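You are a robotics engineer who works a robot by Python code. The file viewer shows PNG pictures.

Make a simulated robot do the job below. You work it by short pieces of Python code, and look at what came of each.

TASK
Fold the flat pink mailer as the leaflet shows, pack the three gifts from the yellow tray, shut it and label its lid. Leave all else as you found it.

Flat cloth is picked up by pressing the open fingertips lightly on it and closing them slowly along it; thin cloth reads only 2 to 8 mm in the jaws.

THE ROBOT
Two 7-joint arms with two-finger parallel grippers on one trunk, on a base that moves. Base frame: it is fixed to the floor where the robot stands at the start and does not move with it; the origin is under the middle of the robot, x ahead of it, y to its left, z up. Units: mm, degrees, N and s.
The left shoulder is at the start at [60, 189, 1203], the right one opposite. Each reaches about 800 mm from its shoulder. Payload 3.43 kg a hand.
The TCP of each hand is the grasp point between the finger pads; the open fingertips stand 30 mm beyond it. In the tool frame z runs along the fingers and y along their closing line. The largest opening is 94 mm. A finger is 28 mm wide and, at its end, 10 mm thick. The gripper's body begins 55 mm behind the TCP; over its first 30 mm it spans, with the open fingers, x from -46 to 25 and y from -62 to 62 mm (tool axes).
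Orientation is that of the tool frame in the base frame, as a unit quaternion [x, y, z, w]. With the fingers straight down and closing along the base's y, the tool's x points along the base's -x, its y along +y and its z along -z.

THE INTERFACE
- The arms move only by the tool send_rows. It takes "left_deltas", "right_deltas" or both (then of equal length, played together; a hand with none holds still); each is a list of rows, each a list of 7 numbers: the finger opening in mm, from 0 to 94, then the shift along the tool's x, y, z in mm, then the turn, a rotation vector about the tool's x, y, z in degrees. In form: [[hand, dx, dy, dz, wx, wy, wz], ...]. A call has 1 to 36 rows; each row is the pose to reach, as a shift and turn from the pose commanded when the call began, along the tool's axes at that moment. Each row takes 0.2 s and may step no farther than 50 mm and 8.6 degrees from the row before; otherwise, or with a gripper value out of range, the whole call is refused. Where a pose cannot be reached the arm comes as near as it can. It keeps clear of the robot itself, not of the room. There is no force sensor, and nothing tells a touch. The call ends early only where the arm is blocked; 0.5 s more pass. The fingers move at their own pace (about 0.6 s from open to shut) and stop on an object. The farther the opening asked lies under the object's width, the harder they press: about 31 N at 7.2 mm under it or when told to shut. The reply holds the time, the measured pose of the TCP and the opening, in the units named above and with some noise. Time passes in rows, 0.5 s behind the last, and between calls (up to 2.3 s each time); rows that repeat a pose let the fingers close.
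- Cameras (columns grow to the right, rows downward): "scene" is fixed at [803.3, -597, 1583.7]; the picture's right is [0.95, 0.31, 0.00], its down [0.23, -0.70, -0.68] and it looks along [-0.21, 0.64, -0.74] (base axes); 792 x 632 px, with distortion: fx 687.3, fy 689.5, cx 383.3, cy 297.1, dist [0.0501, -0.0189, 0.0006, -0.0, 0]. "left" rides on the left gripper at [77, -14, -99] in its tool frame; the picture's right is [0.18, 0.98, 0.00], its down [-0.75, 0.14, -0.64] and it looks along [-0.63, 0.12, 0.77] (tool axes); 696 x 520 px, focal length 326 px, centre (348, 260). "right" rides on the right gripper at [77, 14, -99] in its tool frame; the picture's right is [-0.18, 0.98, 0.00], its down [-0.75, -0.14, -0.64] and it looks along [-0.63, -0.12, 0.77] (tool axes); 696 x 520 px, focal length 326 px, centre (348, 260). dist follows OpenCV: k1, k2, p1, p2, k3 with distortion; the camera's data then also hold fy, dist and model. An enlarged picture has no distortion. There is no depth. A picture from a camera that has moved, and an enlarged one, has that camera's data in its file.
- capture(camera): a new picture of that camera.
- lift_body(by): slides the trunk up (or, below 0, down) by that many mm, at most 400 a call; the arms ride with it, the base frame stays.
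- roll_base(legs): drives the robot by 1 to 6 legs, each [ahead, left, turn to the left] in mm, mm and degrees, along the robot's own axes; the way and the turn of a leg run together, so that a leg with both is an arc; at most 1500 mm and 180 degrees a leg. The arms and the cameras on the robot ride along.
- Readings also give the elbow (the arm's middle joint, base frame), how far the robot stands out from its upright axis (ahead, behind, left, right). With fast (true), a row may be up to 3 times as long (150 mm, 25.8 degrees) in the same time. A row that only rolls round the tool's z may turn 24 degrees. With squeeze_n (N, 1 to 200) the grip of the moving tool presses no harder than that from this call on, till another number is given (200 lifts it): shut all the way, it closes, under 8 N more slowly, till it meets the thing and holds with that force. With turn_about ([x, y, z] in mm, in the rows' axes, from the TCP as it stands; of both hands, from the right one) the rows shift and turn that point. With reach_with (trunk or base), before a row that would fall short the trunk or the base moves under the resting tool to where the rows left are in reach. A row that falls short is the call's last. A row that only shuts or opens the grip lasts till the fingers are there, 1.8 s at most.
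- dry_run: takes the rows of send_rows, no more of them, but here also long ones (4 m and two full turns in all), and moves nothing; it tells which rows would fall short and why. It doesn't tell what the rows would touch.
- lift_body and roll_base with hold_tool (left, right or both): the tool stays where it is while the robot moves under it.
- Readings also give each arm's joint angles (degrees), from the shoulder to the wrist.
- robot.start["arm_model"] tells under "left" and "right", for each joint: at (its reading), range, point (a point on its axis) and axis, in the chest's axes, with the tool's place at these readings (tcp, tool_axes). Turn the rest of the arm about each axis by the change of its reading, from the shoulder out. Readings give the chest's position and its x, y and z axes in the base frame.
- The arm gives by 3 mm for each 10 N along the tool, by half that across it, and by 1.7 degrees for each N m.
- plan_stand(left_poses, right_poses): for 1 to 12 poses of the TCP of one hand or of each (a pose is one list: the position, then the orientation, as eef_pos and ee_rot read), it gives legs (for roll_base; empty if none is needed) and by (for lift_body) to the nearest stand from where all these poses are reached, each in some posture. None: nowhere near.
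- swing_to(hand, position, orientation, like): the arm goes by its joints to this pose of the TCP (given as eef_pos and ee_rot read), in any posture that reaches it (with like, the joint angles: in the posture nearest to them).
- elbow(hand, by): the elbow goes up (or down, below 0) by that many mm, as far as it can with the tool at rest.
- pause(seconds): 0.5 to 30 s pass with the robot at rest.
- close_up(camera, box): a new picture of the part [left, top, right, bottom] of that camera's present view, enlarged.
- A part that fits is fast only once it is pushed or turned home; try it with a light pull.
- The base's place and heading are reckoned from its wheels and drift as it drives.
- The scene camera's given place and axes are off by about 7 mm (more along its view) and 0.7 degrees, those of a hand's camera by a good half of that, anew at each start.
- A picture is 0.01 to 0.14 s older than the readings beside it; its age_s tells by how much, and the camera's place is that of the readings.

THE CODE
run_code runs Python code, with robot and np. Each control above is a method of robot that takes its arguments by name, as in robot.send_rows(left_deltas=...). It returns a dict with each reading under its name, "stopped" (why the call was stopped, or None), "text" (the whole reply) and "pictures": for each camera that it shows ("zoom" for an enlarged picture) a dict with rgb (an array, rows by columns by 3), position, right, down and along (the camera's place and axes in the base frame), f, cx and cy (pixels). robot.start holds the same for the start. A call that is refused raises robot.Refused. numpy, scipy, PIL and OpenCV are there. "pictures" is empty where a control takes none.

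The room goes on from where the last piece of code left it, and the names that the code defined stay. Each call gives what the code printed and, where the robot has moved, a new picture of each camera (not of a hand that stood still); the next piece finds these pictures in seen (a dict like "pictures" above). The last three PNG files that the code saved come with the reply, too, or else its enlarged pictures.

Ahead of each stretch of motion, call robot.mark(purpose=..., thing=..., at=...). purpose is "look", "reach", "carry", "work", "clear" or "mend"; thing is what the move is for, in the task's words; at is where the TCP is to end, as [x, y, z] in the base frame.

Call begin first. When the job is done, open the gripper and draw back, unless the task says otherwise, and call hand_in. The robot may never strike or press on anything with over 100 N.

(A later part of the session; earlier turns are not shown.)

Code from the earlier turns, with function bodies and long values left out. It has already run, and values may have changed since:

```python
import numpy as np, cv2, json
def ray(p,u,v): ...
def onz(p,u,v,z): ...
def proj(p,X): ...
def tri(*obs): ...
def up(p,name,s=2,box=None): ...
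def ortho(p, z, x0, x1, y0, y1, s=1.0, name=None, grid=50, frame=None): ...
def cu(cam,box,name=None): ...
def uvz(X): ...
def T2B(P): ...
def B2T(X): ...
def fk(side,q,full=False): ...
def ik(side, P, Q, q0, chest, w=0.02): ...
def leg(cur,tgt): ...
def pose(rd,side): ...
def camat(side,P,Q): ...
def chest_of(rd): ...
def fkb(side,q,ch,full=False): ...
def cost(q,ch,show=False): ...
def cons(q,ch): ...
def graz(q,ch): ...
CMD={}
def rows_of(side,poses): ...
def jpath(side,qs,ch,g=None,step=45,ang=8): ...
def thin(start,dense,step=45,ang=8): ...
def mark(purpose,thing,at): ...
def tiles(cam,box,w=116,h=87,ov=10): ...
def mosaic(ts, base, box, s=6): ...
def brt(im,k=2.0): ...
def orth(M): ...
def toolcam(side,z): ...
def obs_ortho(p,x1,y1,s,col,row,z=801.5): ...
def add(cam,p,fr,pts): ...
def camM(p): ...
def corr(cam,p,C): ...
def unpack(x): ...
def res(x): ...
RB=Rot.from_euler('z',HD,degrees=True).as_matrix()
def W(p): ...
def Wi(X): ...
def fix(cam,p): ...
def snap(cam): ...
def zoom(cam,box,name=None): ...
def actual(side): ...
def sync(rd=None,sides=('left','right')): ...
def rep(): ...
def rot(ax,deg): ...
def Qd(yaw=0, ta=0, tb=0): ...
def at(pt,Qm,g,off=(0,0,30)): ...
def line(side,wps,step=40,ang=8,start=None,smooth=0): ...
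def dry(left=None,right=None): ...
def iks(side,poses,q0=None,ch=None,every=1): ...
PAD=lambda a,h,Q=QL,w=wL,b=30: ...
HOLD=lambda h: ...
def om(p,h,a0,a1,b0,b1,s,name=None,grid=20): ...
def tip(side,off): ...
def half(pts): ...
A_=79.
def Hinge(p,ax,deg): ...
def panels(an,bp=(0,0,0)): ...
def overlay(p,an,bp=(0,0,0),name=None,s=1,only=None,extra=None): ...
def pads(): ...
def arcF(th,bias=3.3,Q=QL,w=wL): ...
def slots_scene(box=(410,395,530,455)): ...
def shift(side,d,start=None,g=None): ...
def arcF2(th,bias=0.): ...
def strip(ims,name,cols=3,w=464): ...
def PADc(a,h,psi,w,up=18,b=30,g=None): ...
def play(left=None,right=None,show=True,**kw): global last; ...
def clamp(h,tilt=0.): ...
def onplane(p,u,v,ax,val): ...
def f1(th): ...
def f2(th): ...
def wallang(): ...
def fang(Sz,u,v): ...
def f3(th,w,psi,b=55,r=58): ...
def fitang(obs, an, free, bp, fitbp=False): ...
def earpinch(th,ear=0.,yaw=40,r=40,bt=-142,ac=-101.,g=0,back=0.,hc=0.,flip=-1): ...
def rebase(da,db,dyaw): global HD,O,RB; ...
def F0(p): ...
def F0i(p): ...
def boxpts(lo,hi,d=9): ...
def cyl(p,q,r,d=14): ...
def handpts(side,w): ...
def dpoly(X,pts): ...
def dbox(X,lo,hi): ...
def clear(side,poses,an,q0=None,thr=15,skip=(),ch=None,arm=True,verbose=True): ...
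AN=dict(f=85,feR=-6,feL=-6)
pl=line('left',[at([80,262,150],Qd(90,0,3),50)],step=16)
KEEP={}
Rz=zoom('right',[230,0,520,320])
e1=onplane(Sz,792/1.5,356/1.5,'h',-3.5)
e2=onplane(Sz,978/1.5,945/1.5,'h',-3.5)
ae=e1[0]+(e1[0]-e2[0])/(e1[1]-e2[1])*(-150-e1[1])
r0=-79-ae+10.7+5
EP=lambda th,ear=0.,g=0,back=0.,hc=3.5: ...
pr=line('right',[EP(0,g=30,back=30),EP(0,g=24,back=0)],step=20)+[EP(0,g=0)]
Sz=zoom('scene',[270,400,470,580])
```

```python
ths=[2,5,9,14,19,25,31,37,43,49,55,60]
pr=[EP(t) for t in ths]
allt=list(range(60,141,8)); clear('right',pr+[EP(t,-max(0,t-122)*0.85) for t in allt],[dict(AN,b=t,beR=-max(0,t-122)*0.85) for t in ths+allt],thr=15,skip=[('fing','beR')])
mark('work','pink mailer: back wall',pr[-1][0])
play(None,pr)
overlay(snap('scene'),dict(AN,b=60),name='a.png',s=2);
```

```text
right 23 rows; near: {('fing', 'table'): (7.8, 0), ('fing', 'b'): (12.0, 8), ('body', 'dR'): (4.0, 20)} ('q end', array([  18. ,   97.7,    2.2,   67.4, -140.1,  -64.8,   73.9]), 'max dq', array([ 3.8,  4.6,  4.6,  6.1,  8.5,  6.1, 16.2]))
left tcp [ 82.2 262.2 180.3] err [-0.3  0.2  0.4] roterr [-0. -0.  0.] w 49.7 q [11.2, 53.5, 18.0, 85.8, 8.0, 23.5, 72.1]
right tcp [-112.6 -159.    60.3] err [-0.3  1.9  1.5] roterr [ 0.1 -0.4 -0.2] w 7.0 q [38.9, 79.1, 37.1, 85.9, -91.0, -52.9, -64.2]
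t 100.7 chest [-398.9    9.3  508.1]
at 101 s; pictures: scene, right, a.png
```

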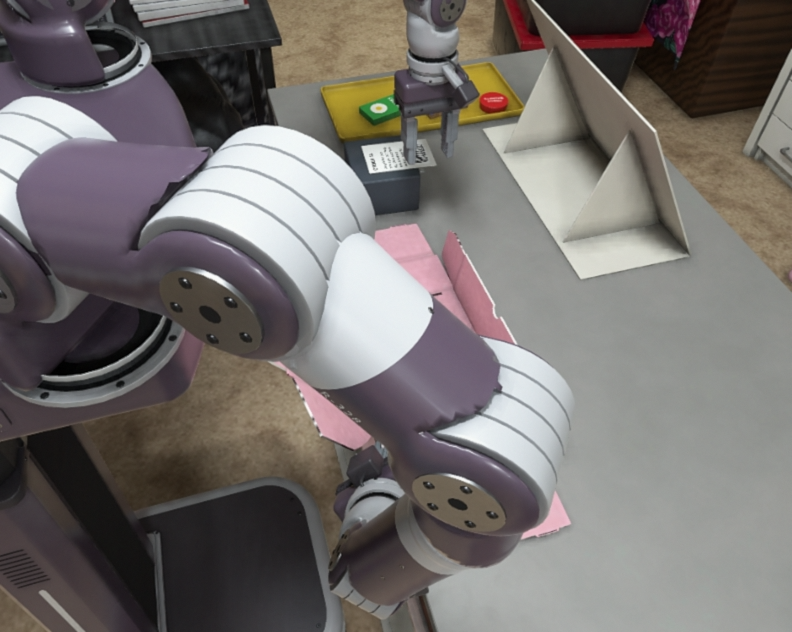

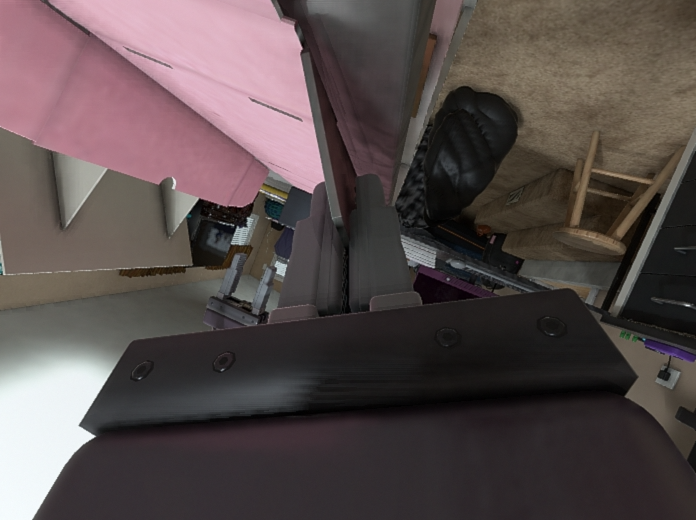

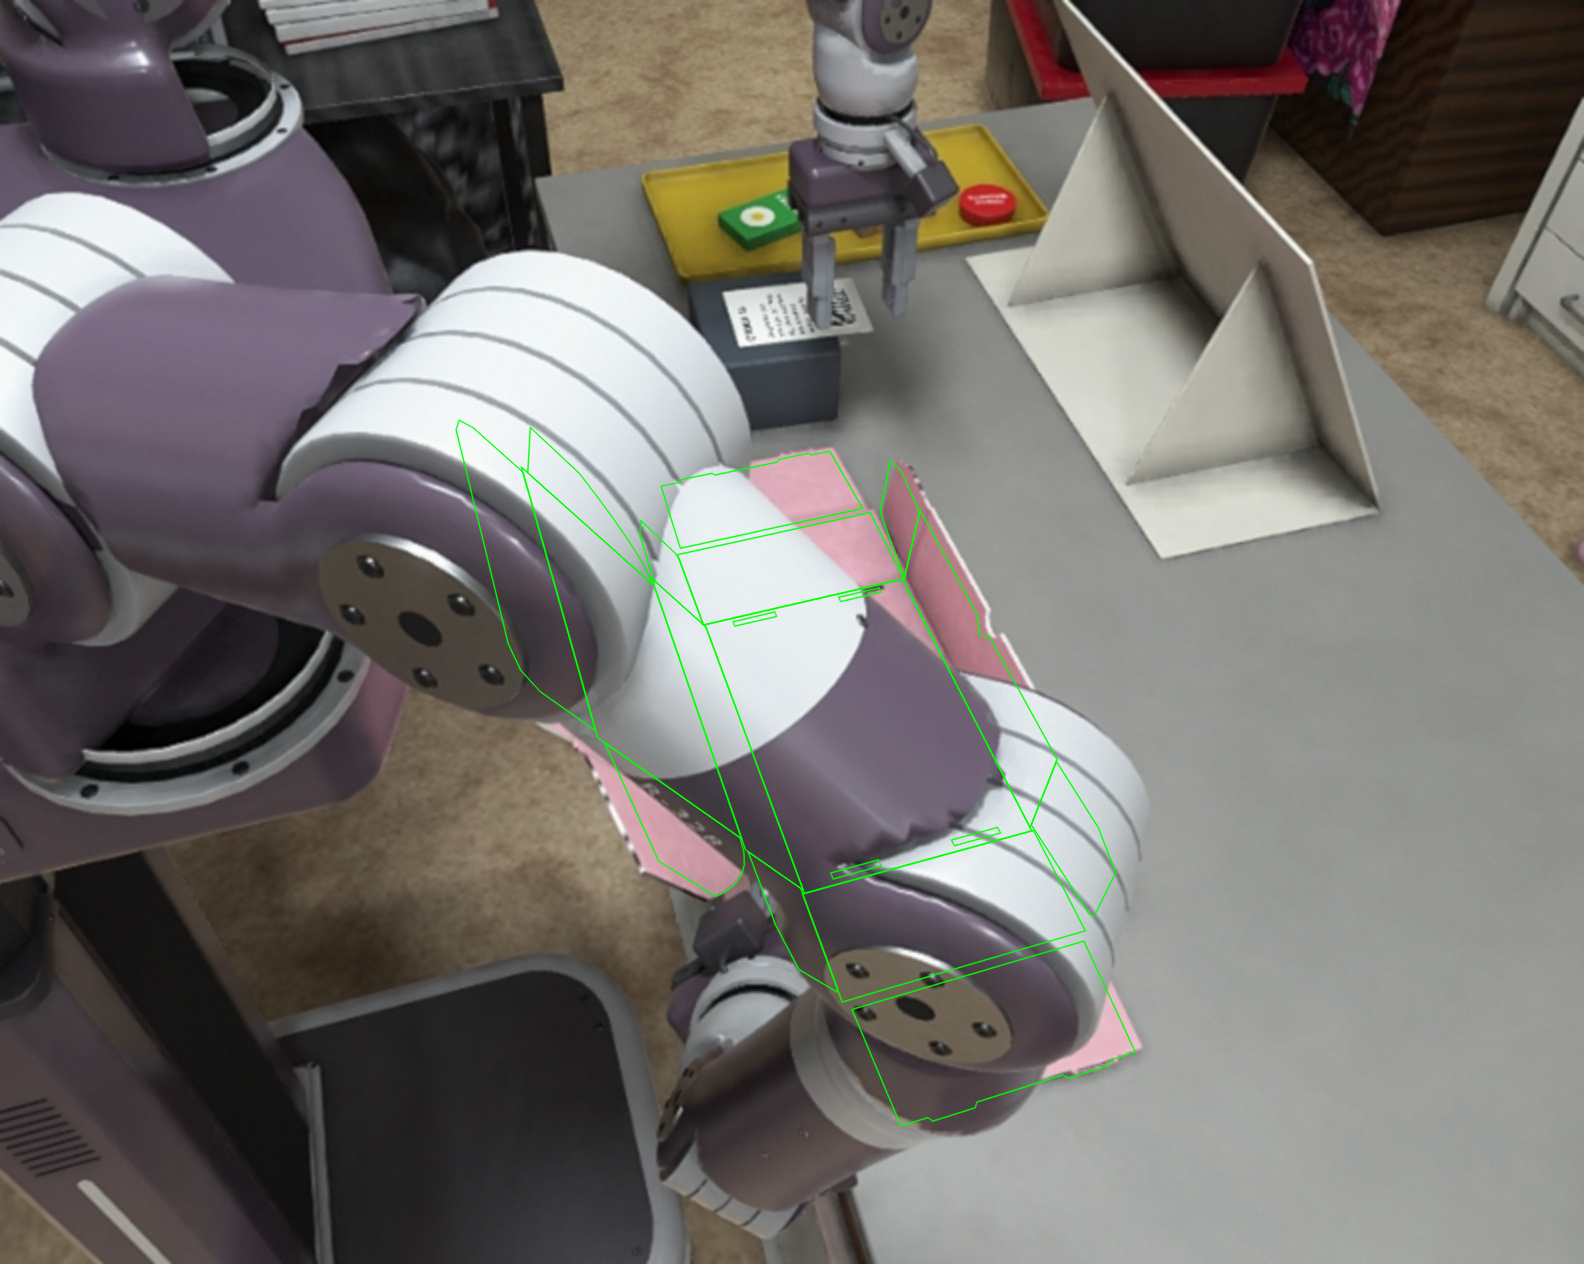

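```python
ths=[66,72,78,84,90,96,102,108,114,120,125]
pr=[EP(t,hc=np.interp(t,[60,90],[3.5,2.5])) for t in ths]
mark('work','pink mailer: back wall',pr[-1][0])
play(None,pr)
overlay(snap('scene'),dict(AN,b=122),name='a.png',s=2); overlay(snap('right'),dict(AN,b=122),name='b.png',s=2);
```

```text
left tcp [ 82.5 262.4 180.1] err [0.  0.4 0.3] roterr [-0. -0.  0.] w 49.7 q [11.2, 53.4, 18.0, 85.9, 8.0, 23.4, 72.1]
right tcp [ -44.5 -160.3   56.7] err [-0.8  0.7  1.8] roterr [0.3 0.2 0.3] w 6.3 q [19.1, 98.9, 2.8, 65.2, -140.6, -68.3, 52.2]
t 103.3 chest [-397.6   11.7  508.7]
at 103 s; pictures: scene, right, a.png, b.png
```

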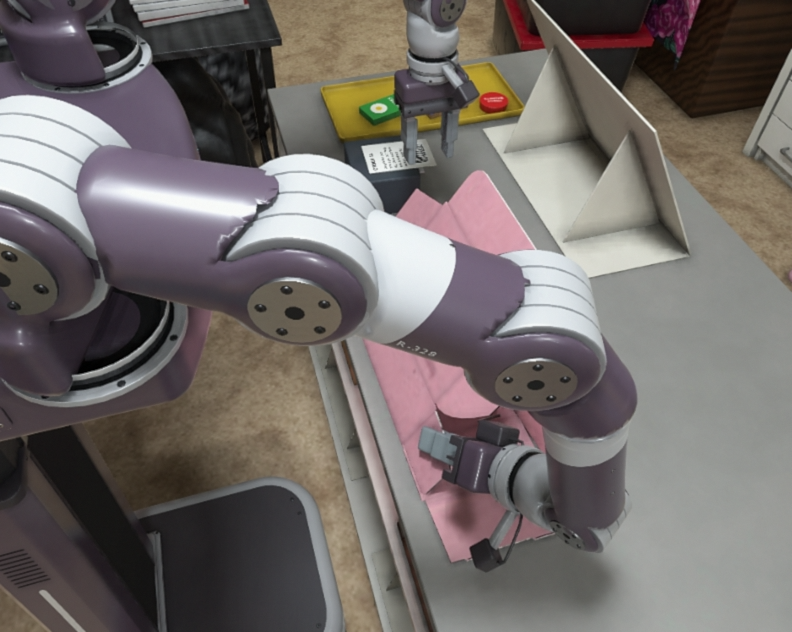

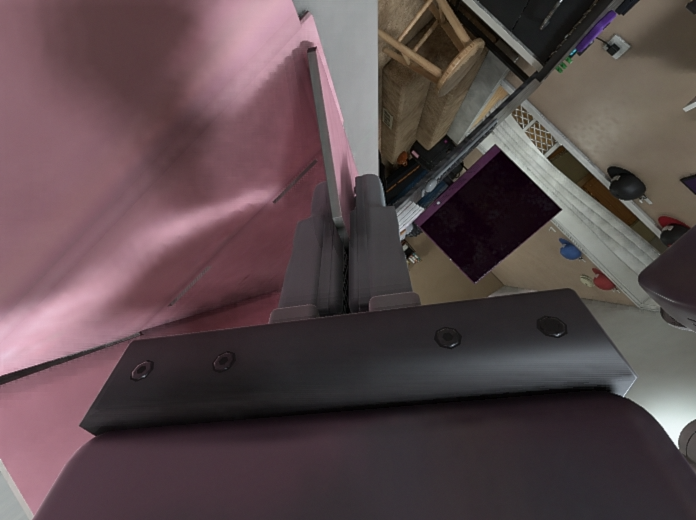

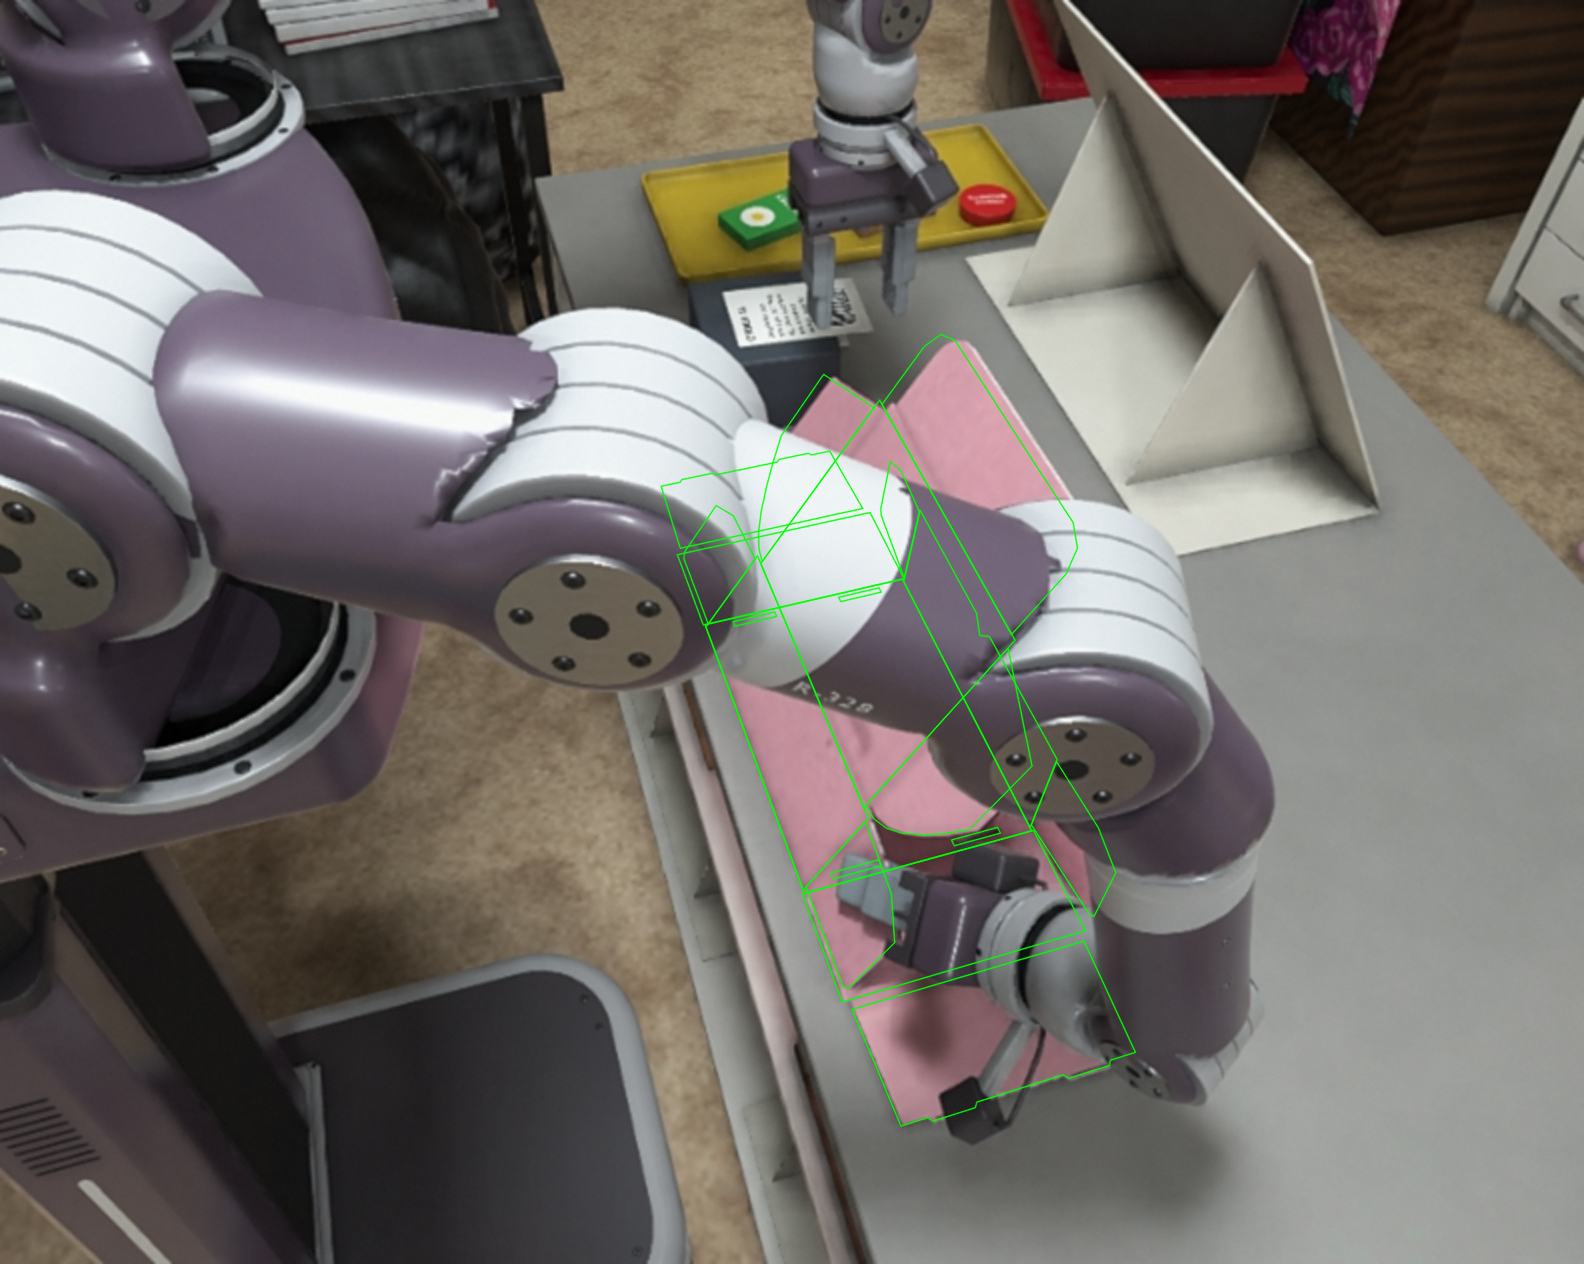

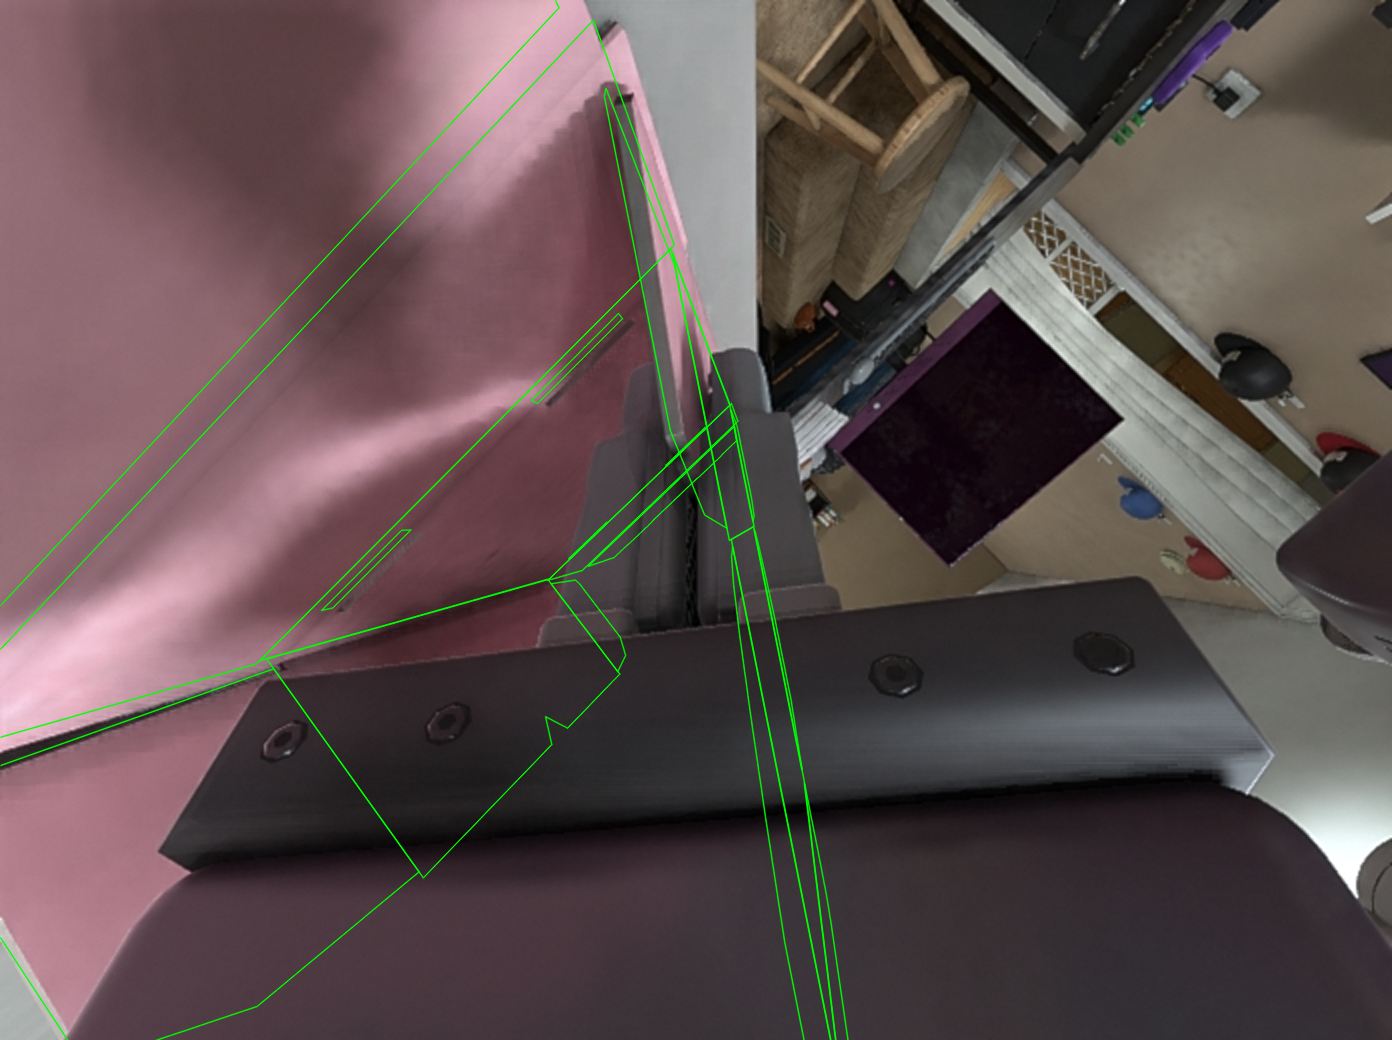

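```python
pr=[EP(t,-e,hc=2.5) for t,e in ((129,3),(133,7),(137,11.5),(141,16))]
mark('work','pink mailer: back wall',pr[-1][0])
if play(None,pr):
    Sa=snap('scene'); overlay(Sa,dict(AN,b=141,beR=-16,beL=-16),name='a.png',s=2); overlay(snap('right'),dict(AN,b=141,beR=-16),name='b.png',s=2)
    r_=robot.pause(seconds=11); print(r_['stopped'])
```

```text
left tcp [ 84.  262.2 179.4] err [ 1.5  0.2 -0.5] roterr [-0.1  0.1 -0.1] w 49.7 q [11.2, 53.5, 18.0, 85.8, 8.0, 23.5, 72.1]
right tcp [ -38.8 -157.1   54.9] err [-0.1  2.1  2.2] roterr [ 0.5 -0.1 -0.2] w 6.8 q [17.9, 97.5, 2.7, 67.2, -139.9, -65.0, 74.6]
t 104.6 chest [-398.5   11.4  508.7]
None
at 116 s; pictures: scene, right, a.png, b.png
```

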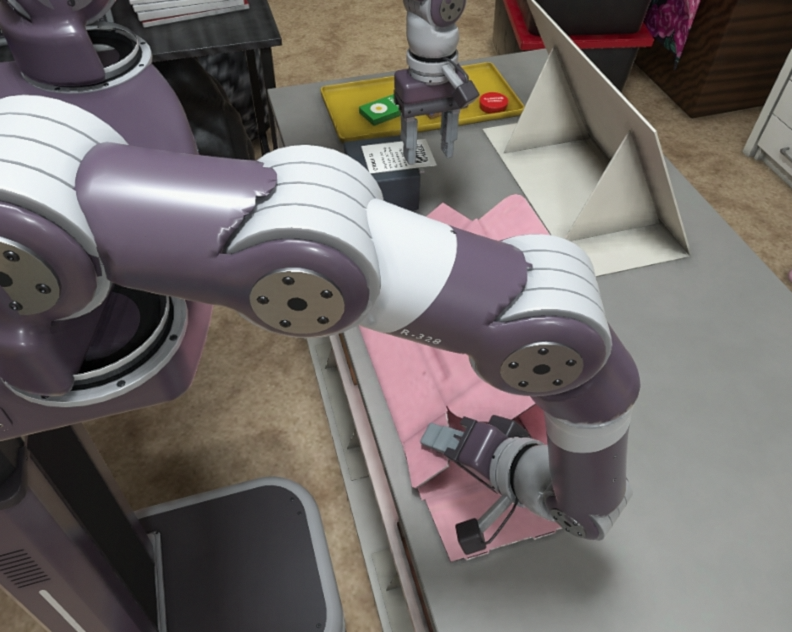

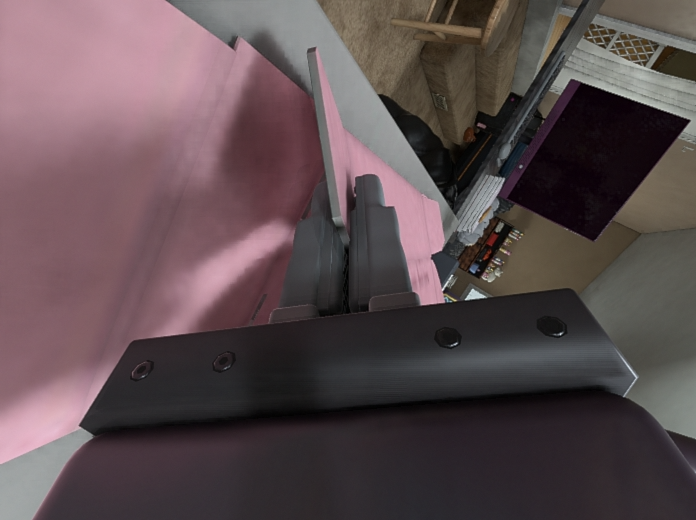

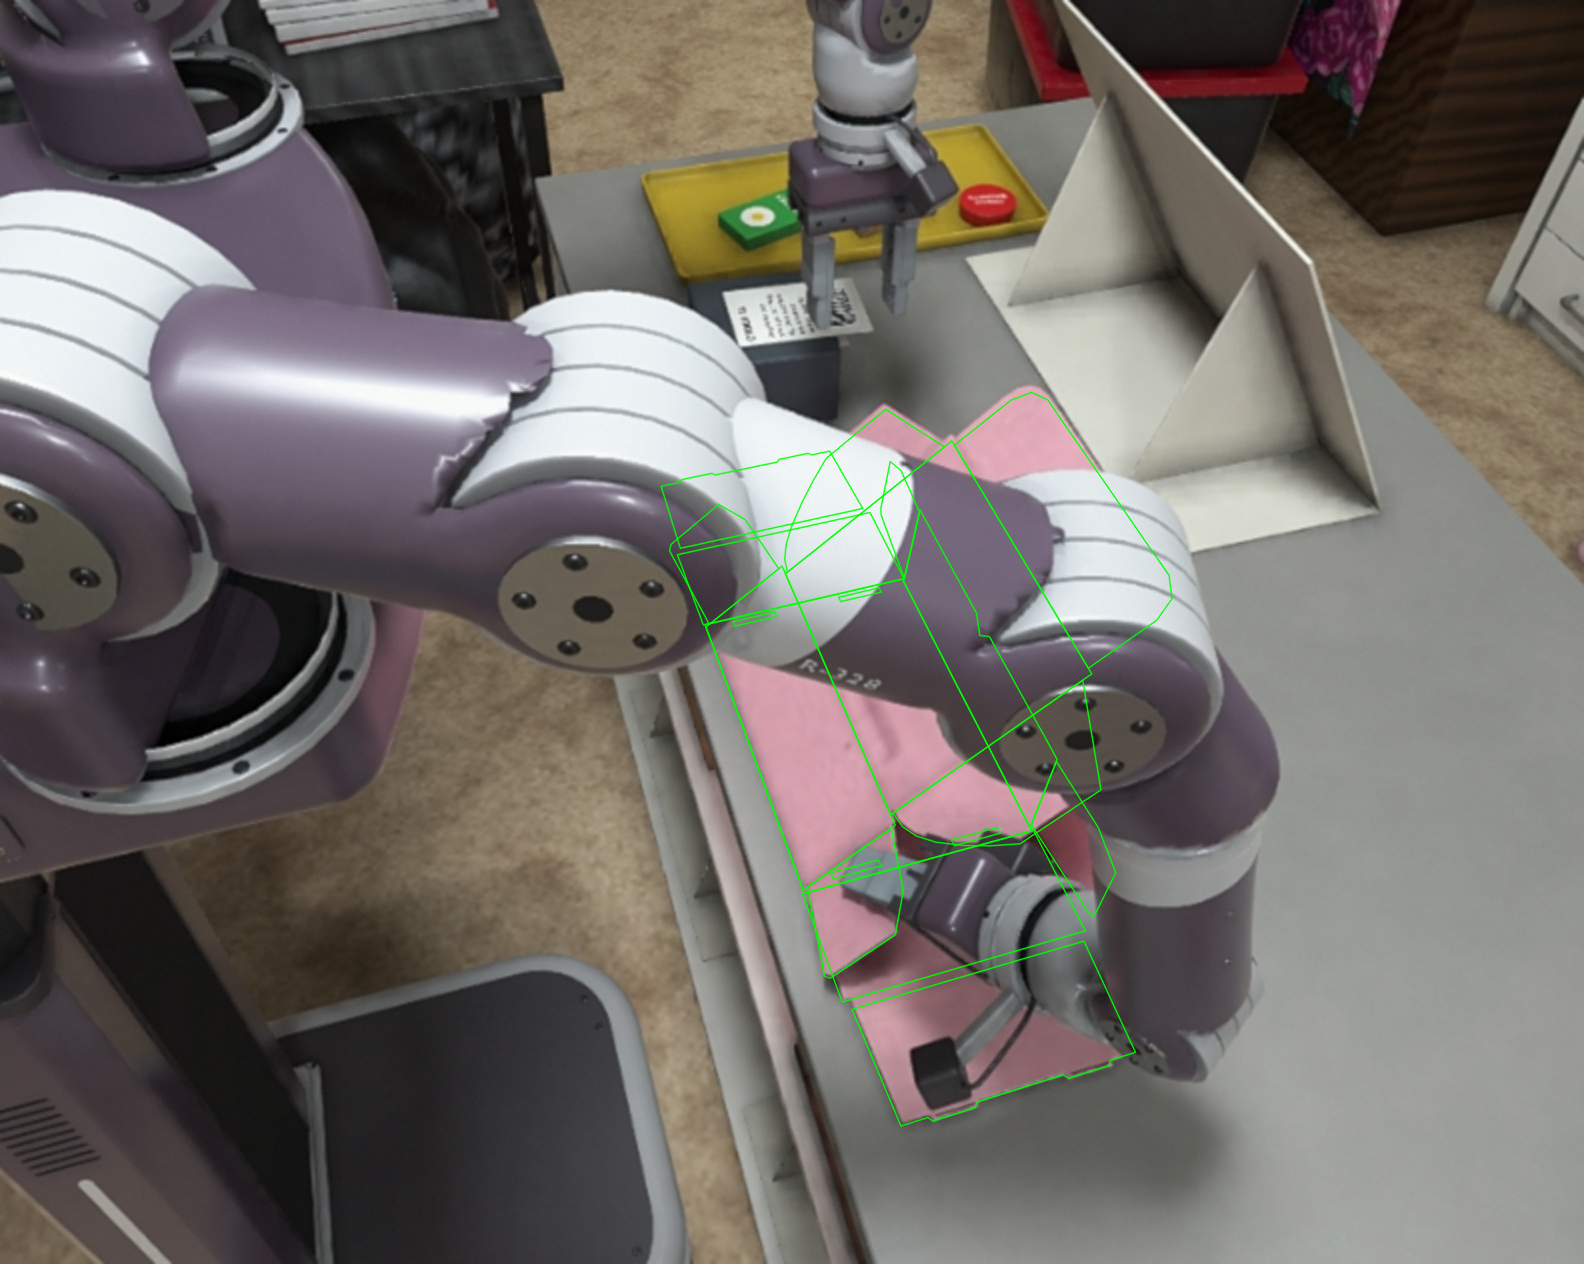

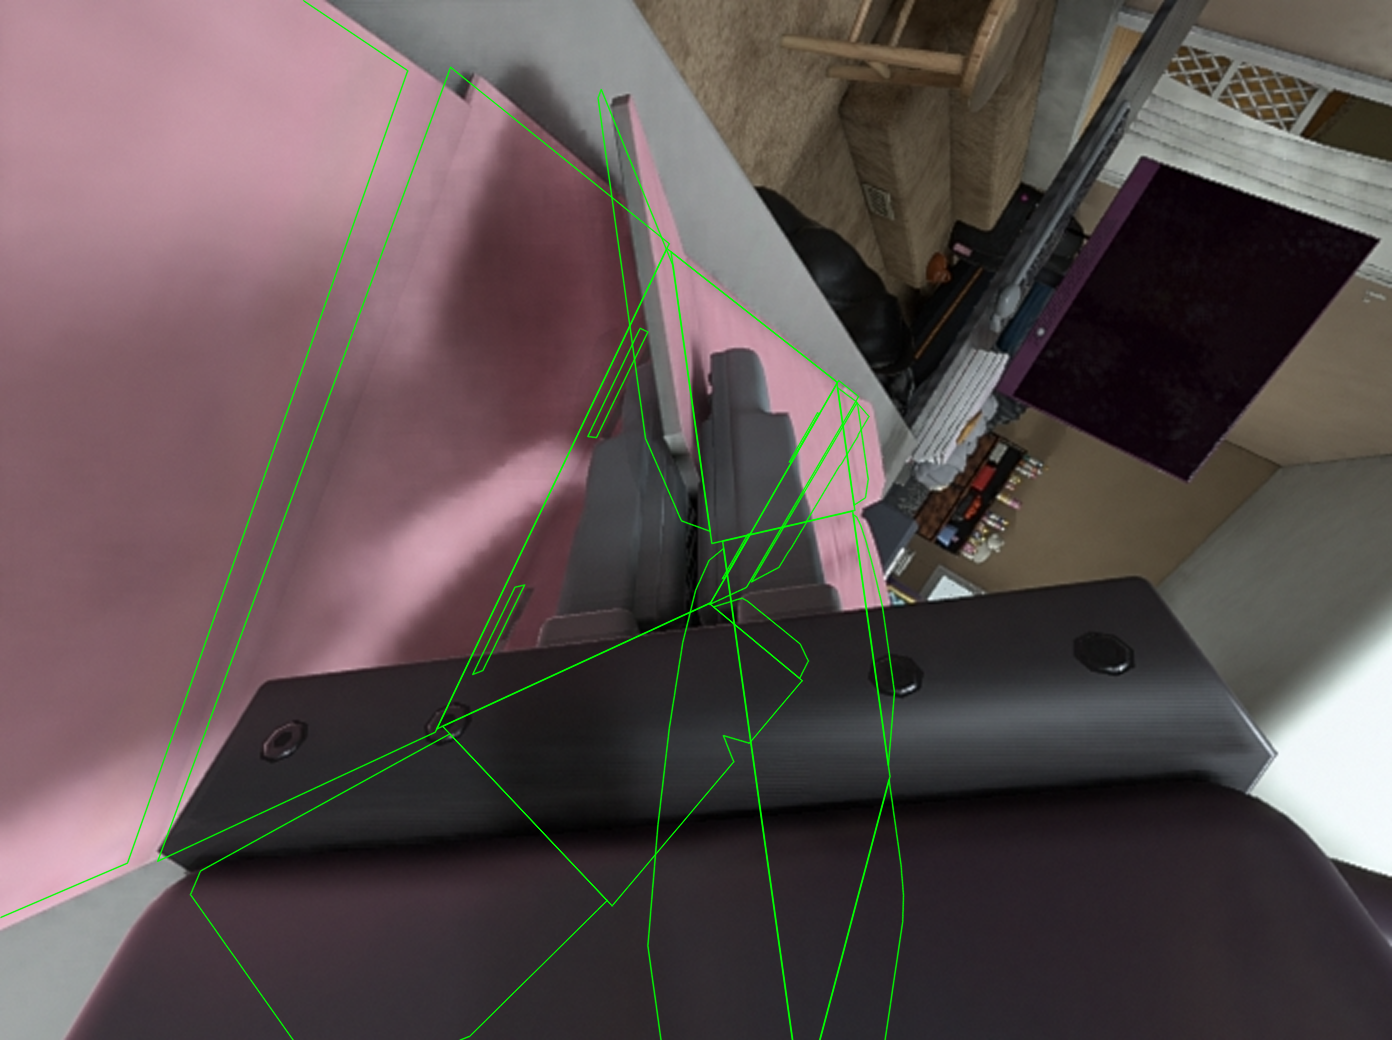

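```python
robot.pause(seconds=4)
seq=[(136,11),(130,6),(123,2),(116,0),(109,0),(102,0),(95,0),(90,0),(87,0)]
pr=[EP(t,-e,hc=3.) for t,e in seq]+[EP(87,g=30,hc=3.),EP(87,g=56,hc=3.)]
FW=lambda h,g,b=62,a=80.5:at([a,b,h],Qd(90,0,6),g)
pl=[tuple(CMD['left'])]*4+line('left',[FW(110,44,b=130),FW(92,44)],step=30,smooth=30)
clear('left',pl,[dict(AN,b=t) for t,e in seq]+[dict(AN,b=87)]*20,thr=30)
mark('work','pink mailer: back wall',pr[-1][0])
play(pl,pr)
overlay(snap('scene'),dict(AN,b=87),name='a.png',s=2); overlay(snap('right'),dict(AN,b=87),name='b.png',s=2);overlay(snap('left'),dict(AN,b=87),name='c.png',s=2);
```

```text
left 11 rows; near: {('fing', 'f'): (21.3, 10)} ('q end', array([-14.1,  64.5,  17.2,  77.8,  17.4,  19.9,  88.7]), 'max dq', array([3.8, 2.4, 1.1, 2.1, 2.4, 1.4, 4.4]))
left tcp [ 79.6  66.1 121.3] err [-0.9  1.  -0.5] roterr [ 0.2 -0.3 -0. ] w 44.7 q [-14.1, 63.2, 18.3, 78.8, 17.7, 18.6, 88.3]
right tcp [ -85.  -159.7   67.6] err [-1.4  1.2  0.8] roterr [-0.1  0.6 -0. ] w 56.0 q [27.3, 78.4, 24.5, 87.5, -107.6, -46.0, -16.1]
t 122.9 chest [-397.5   11.3  509. ]
at 123 s; pictures: scene, right, left, a.png, b.png, c.png
```

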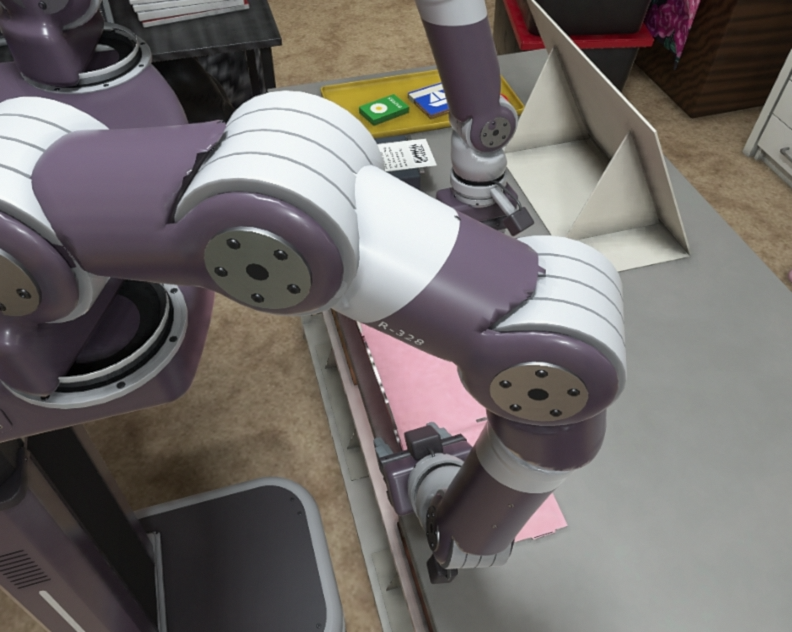

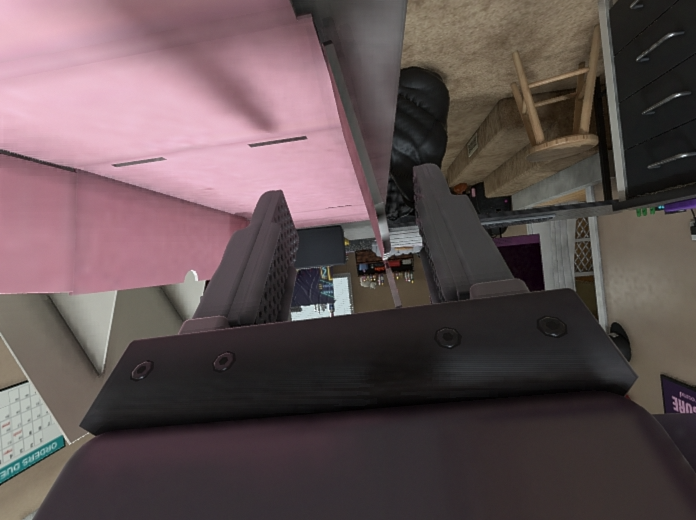

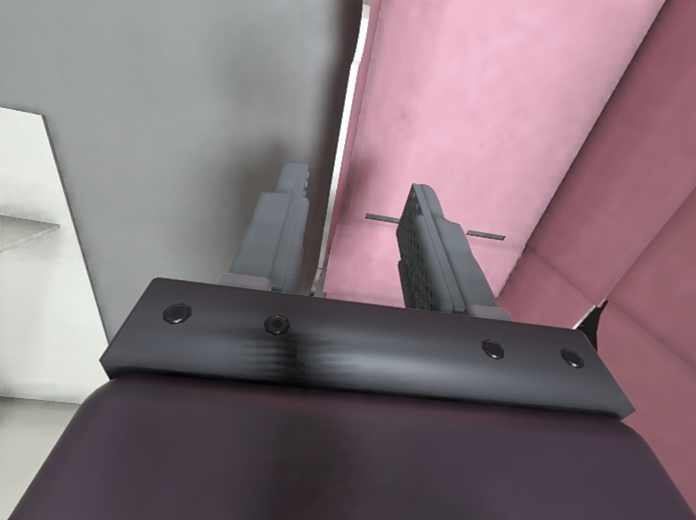

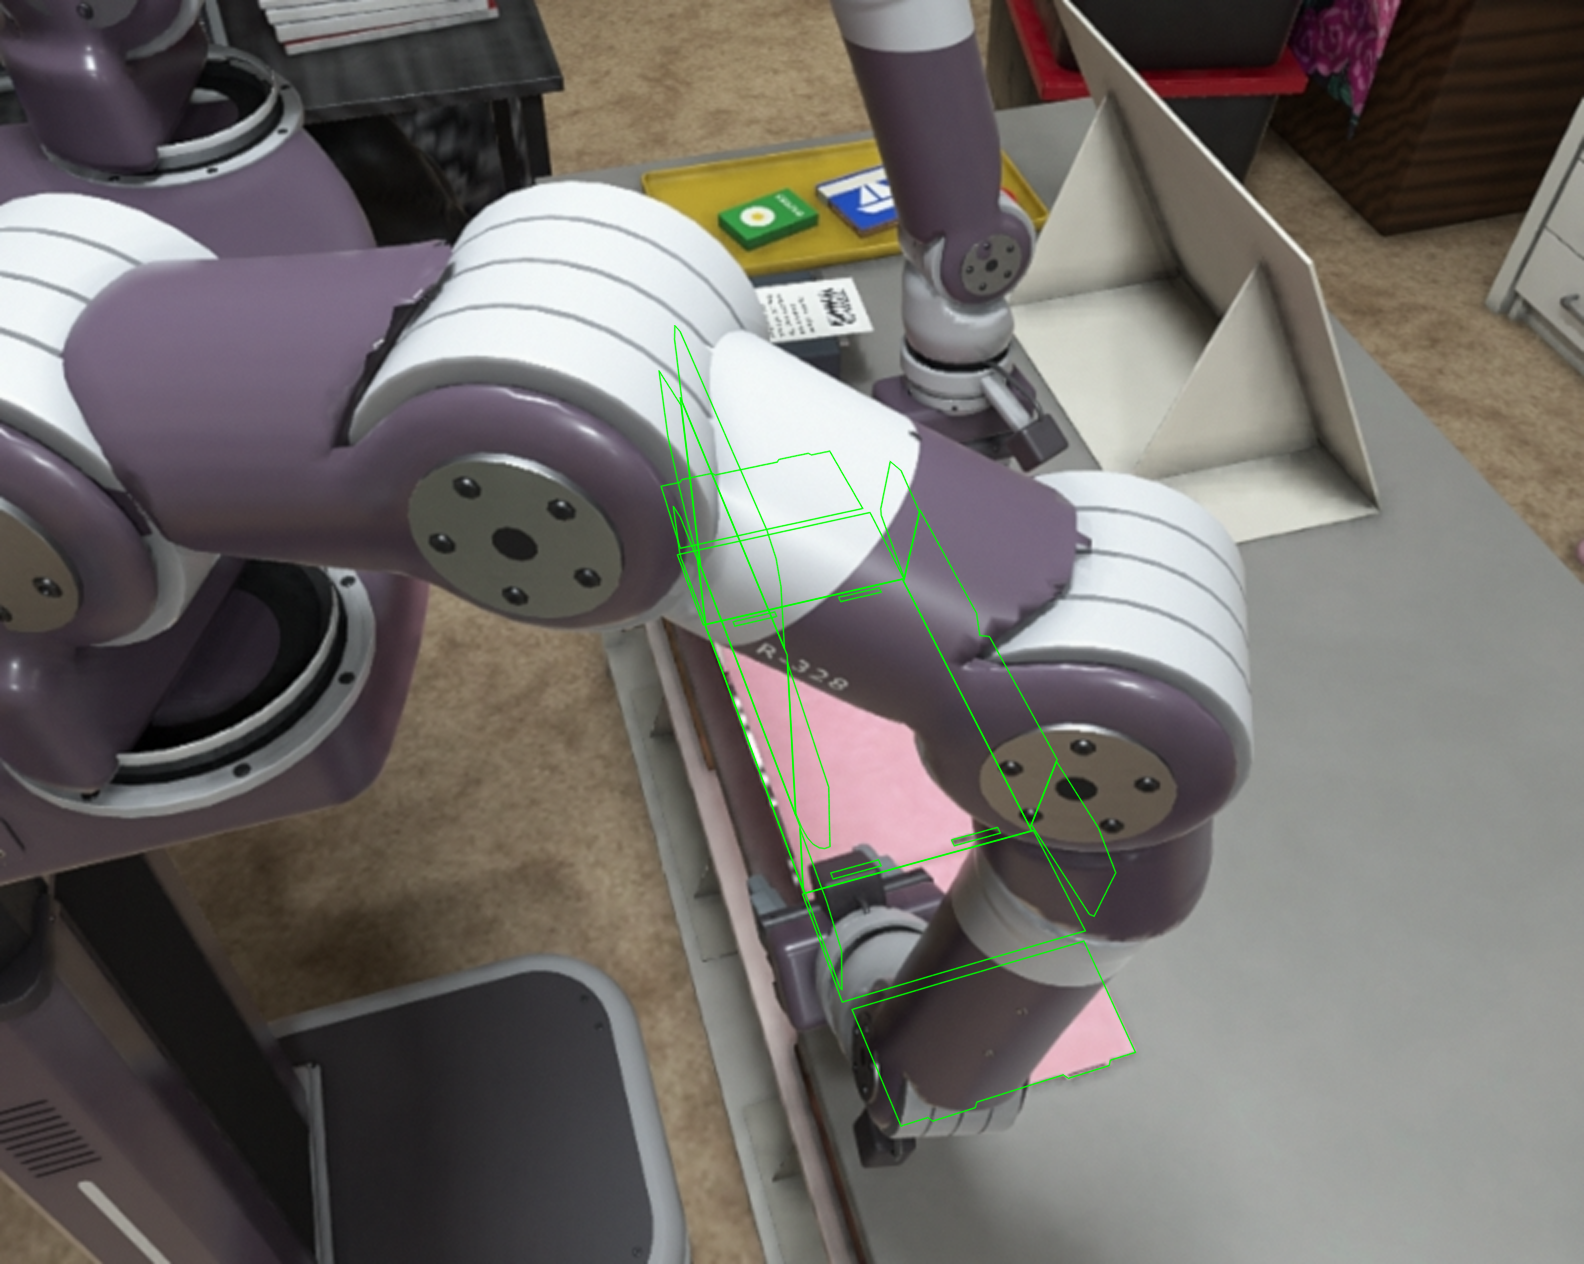

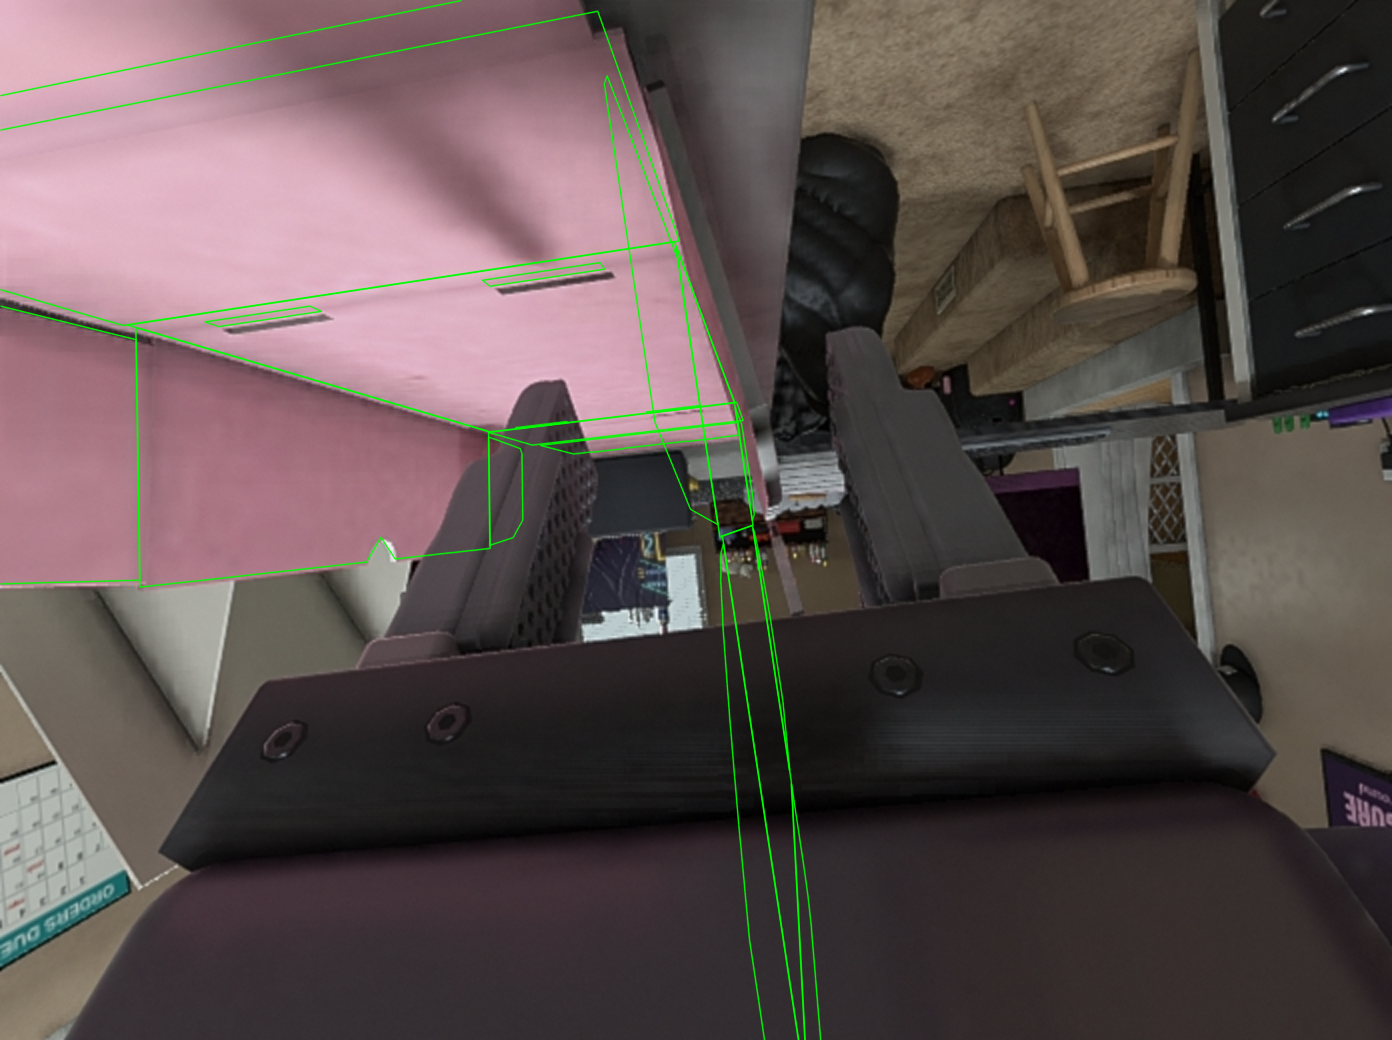

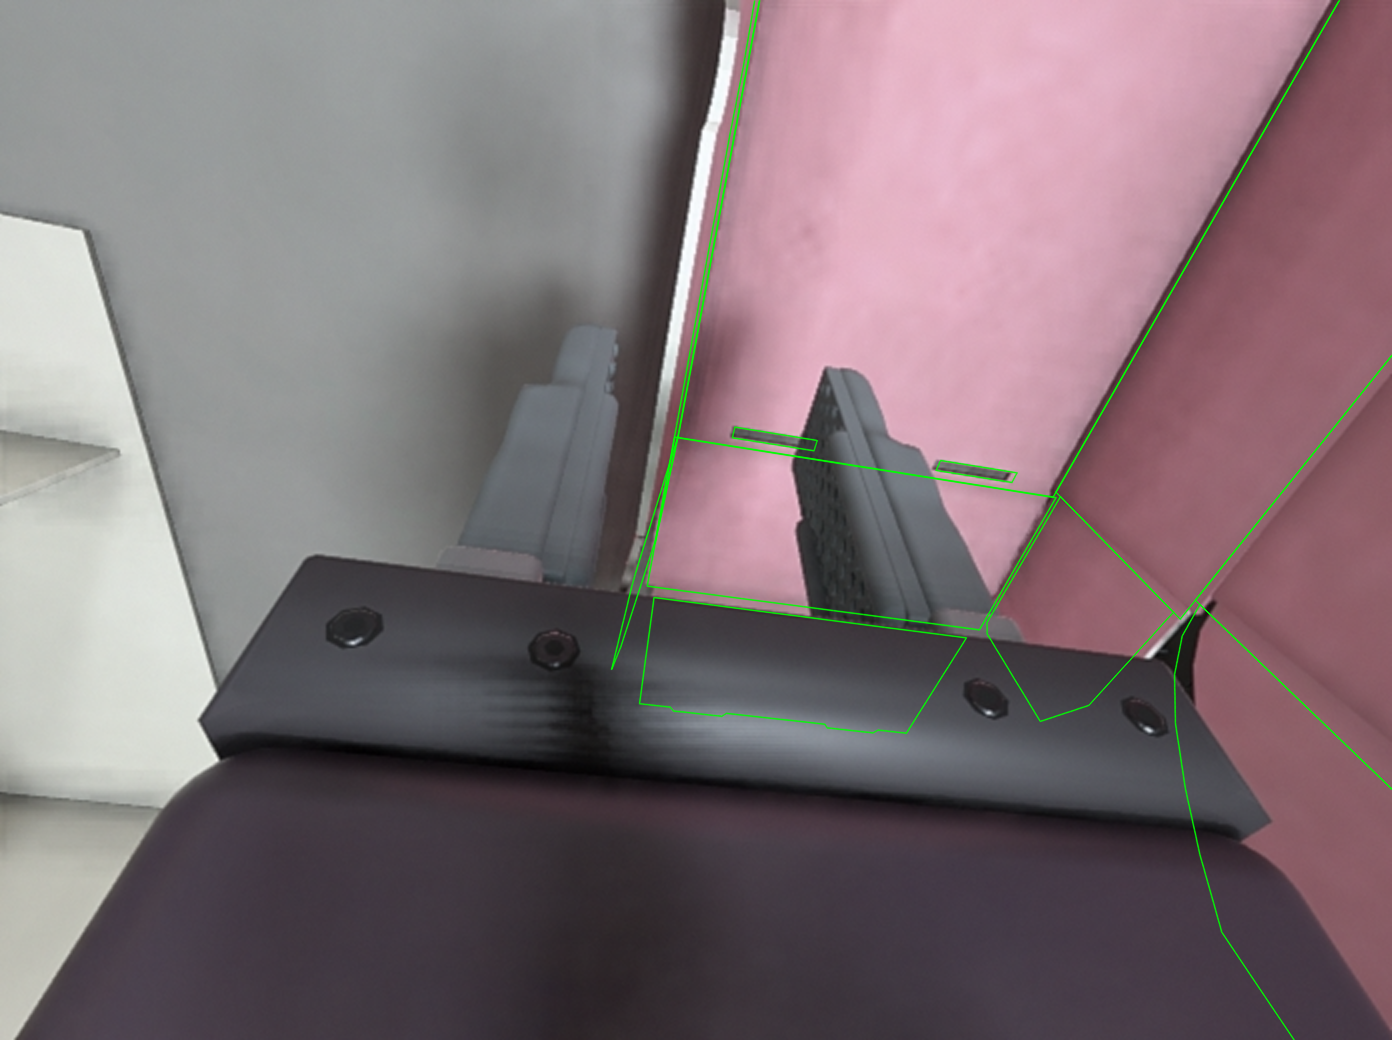

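```python
AN.update(b=80,beR=-6,beL=-6,f=89)
sync()
FW=lambda h,g,b=62,a=80.2,psi=1:at([a,b,h],Qd(90,0,0) if psi==0 else Qd(90,psi),g)
pl=line('left',[FW(70,44,a=85),FW(40,40,a=83),FW(32,30,a=81)],step=18)+[FW(32,0)]
def tippts(w,fingers):
    return np.array([[x,s*y,z] for s in fingers for x in (-13.7,13.7) for y,z in ((w/2,30),(w/2+6,30),(w/2+9,28.5),(w/2+10,25))])
def poke(Qm,w,fingers,c,n,off=(0,0,0),soft=1.0):
    T=tippts(max(w,3.5),fingers)@Qm.T; d=T@n; k=np.exp(-(d-d.min())/soft); s=(T*k[:,None]).sum(0)/k.sum(); s=s+n*(d.min()-s@n)
    return (W(np.array(c,float)+1.5*n-s+np.array(off,float)),RB@Qm,float(w))
def earc(front,s,eps,r,h,wall):
    sa=1 if front else -1
    M=(Hinge([A_,0,0],'b',-wall) if front else Hinge([-A_,0,0],'b',wall))@Hinge([0,s*115.5,0],'a',s*eps)
    return (M@[sa*(A_+h),s*(115.5+r),0,1])[:3],-M[:3,2]
DR=np.array([-3.5,0,3.5])
QR=RB.T@earpinch(90,0,40)[1]; print(QR)
def backR(eps,wall=82,r=50,h=42,w=46): c,n=earc(False,-1,eps,r,h,wall); return poke(QR,w,[1],c,n,DR)
es=[-14,0,12,24,36,48,60,72,84,96,108,120,130,139,147]
pr=line('right',[backR(-14,80,w=56)],step=16)+[backR(e,np.interp(e,[0,60,100,147],[82,84,82,78])) for e in es[1:]]
n0=len(pr)-len(es)+1
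clear('right',pr,[dict(AN)]*n0+[dict(AN,beR=e) for e in es[1:]],thr=14)
for P,Q,g in pr[::2]: print(Wi(P+30*Q[:,2]))
mark('reach','pink mailer: front wall',pl[-1][0])
play(pl,None,squeeze_n=200)
overlay(snap('left'),AN,name='c.png',s=2);
```

```text
[[ 0.  -1.   0. ]
 [-0.6 -0.   0.8]
 [-0.8 -0.  -0.6]]
right 16 rows; near: {('fing', 'beR'): (-1.3, 15), ('body', 'dR'): (1.8, 15)} ('q end', array([  14. ,   82.6,   20. ,   81. , -102. ,  -49.1,   -4.5]), 'max dq', array([1.7, 3.2, 2.3, 3.9, 4.3, 1.3, 4.6]))
[ -79.8 -148.7   47.2]
[ -67.  -173.4   35.4]
[ -45.9 -170.6   37. ]
[ -28.2 -158.9   38.8]
[ -16.7 -141.5   40.1]
[ -10.6 -120.7   41.1]
[ -15.2 -100.    41.1]
[-25.5 -86.5  39.7]
left tcp [79.4 60.5 62.7] err [-1.3 -1.5  0.7] roterr [0.  0.4 0.1] w 7.1 q [-16.8, 76.7, 14.1, 68.5, 1.1, 22.0, 106.9]
right tcp [ -84.9 -159.9   67.6] err [ 0.1 -0.2 -0.1] roterr [ 0.  0. -0.] w 56.0 q [27.3, 78.4, 24.5, 87.5, -107.6, -46.0, -16.1]
t 125.1 chest [-397.5   10.9  509. ]
at 125 s; pictures: scene, left, c.png
```

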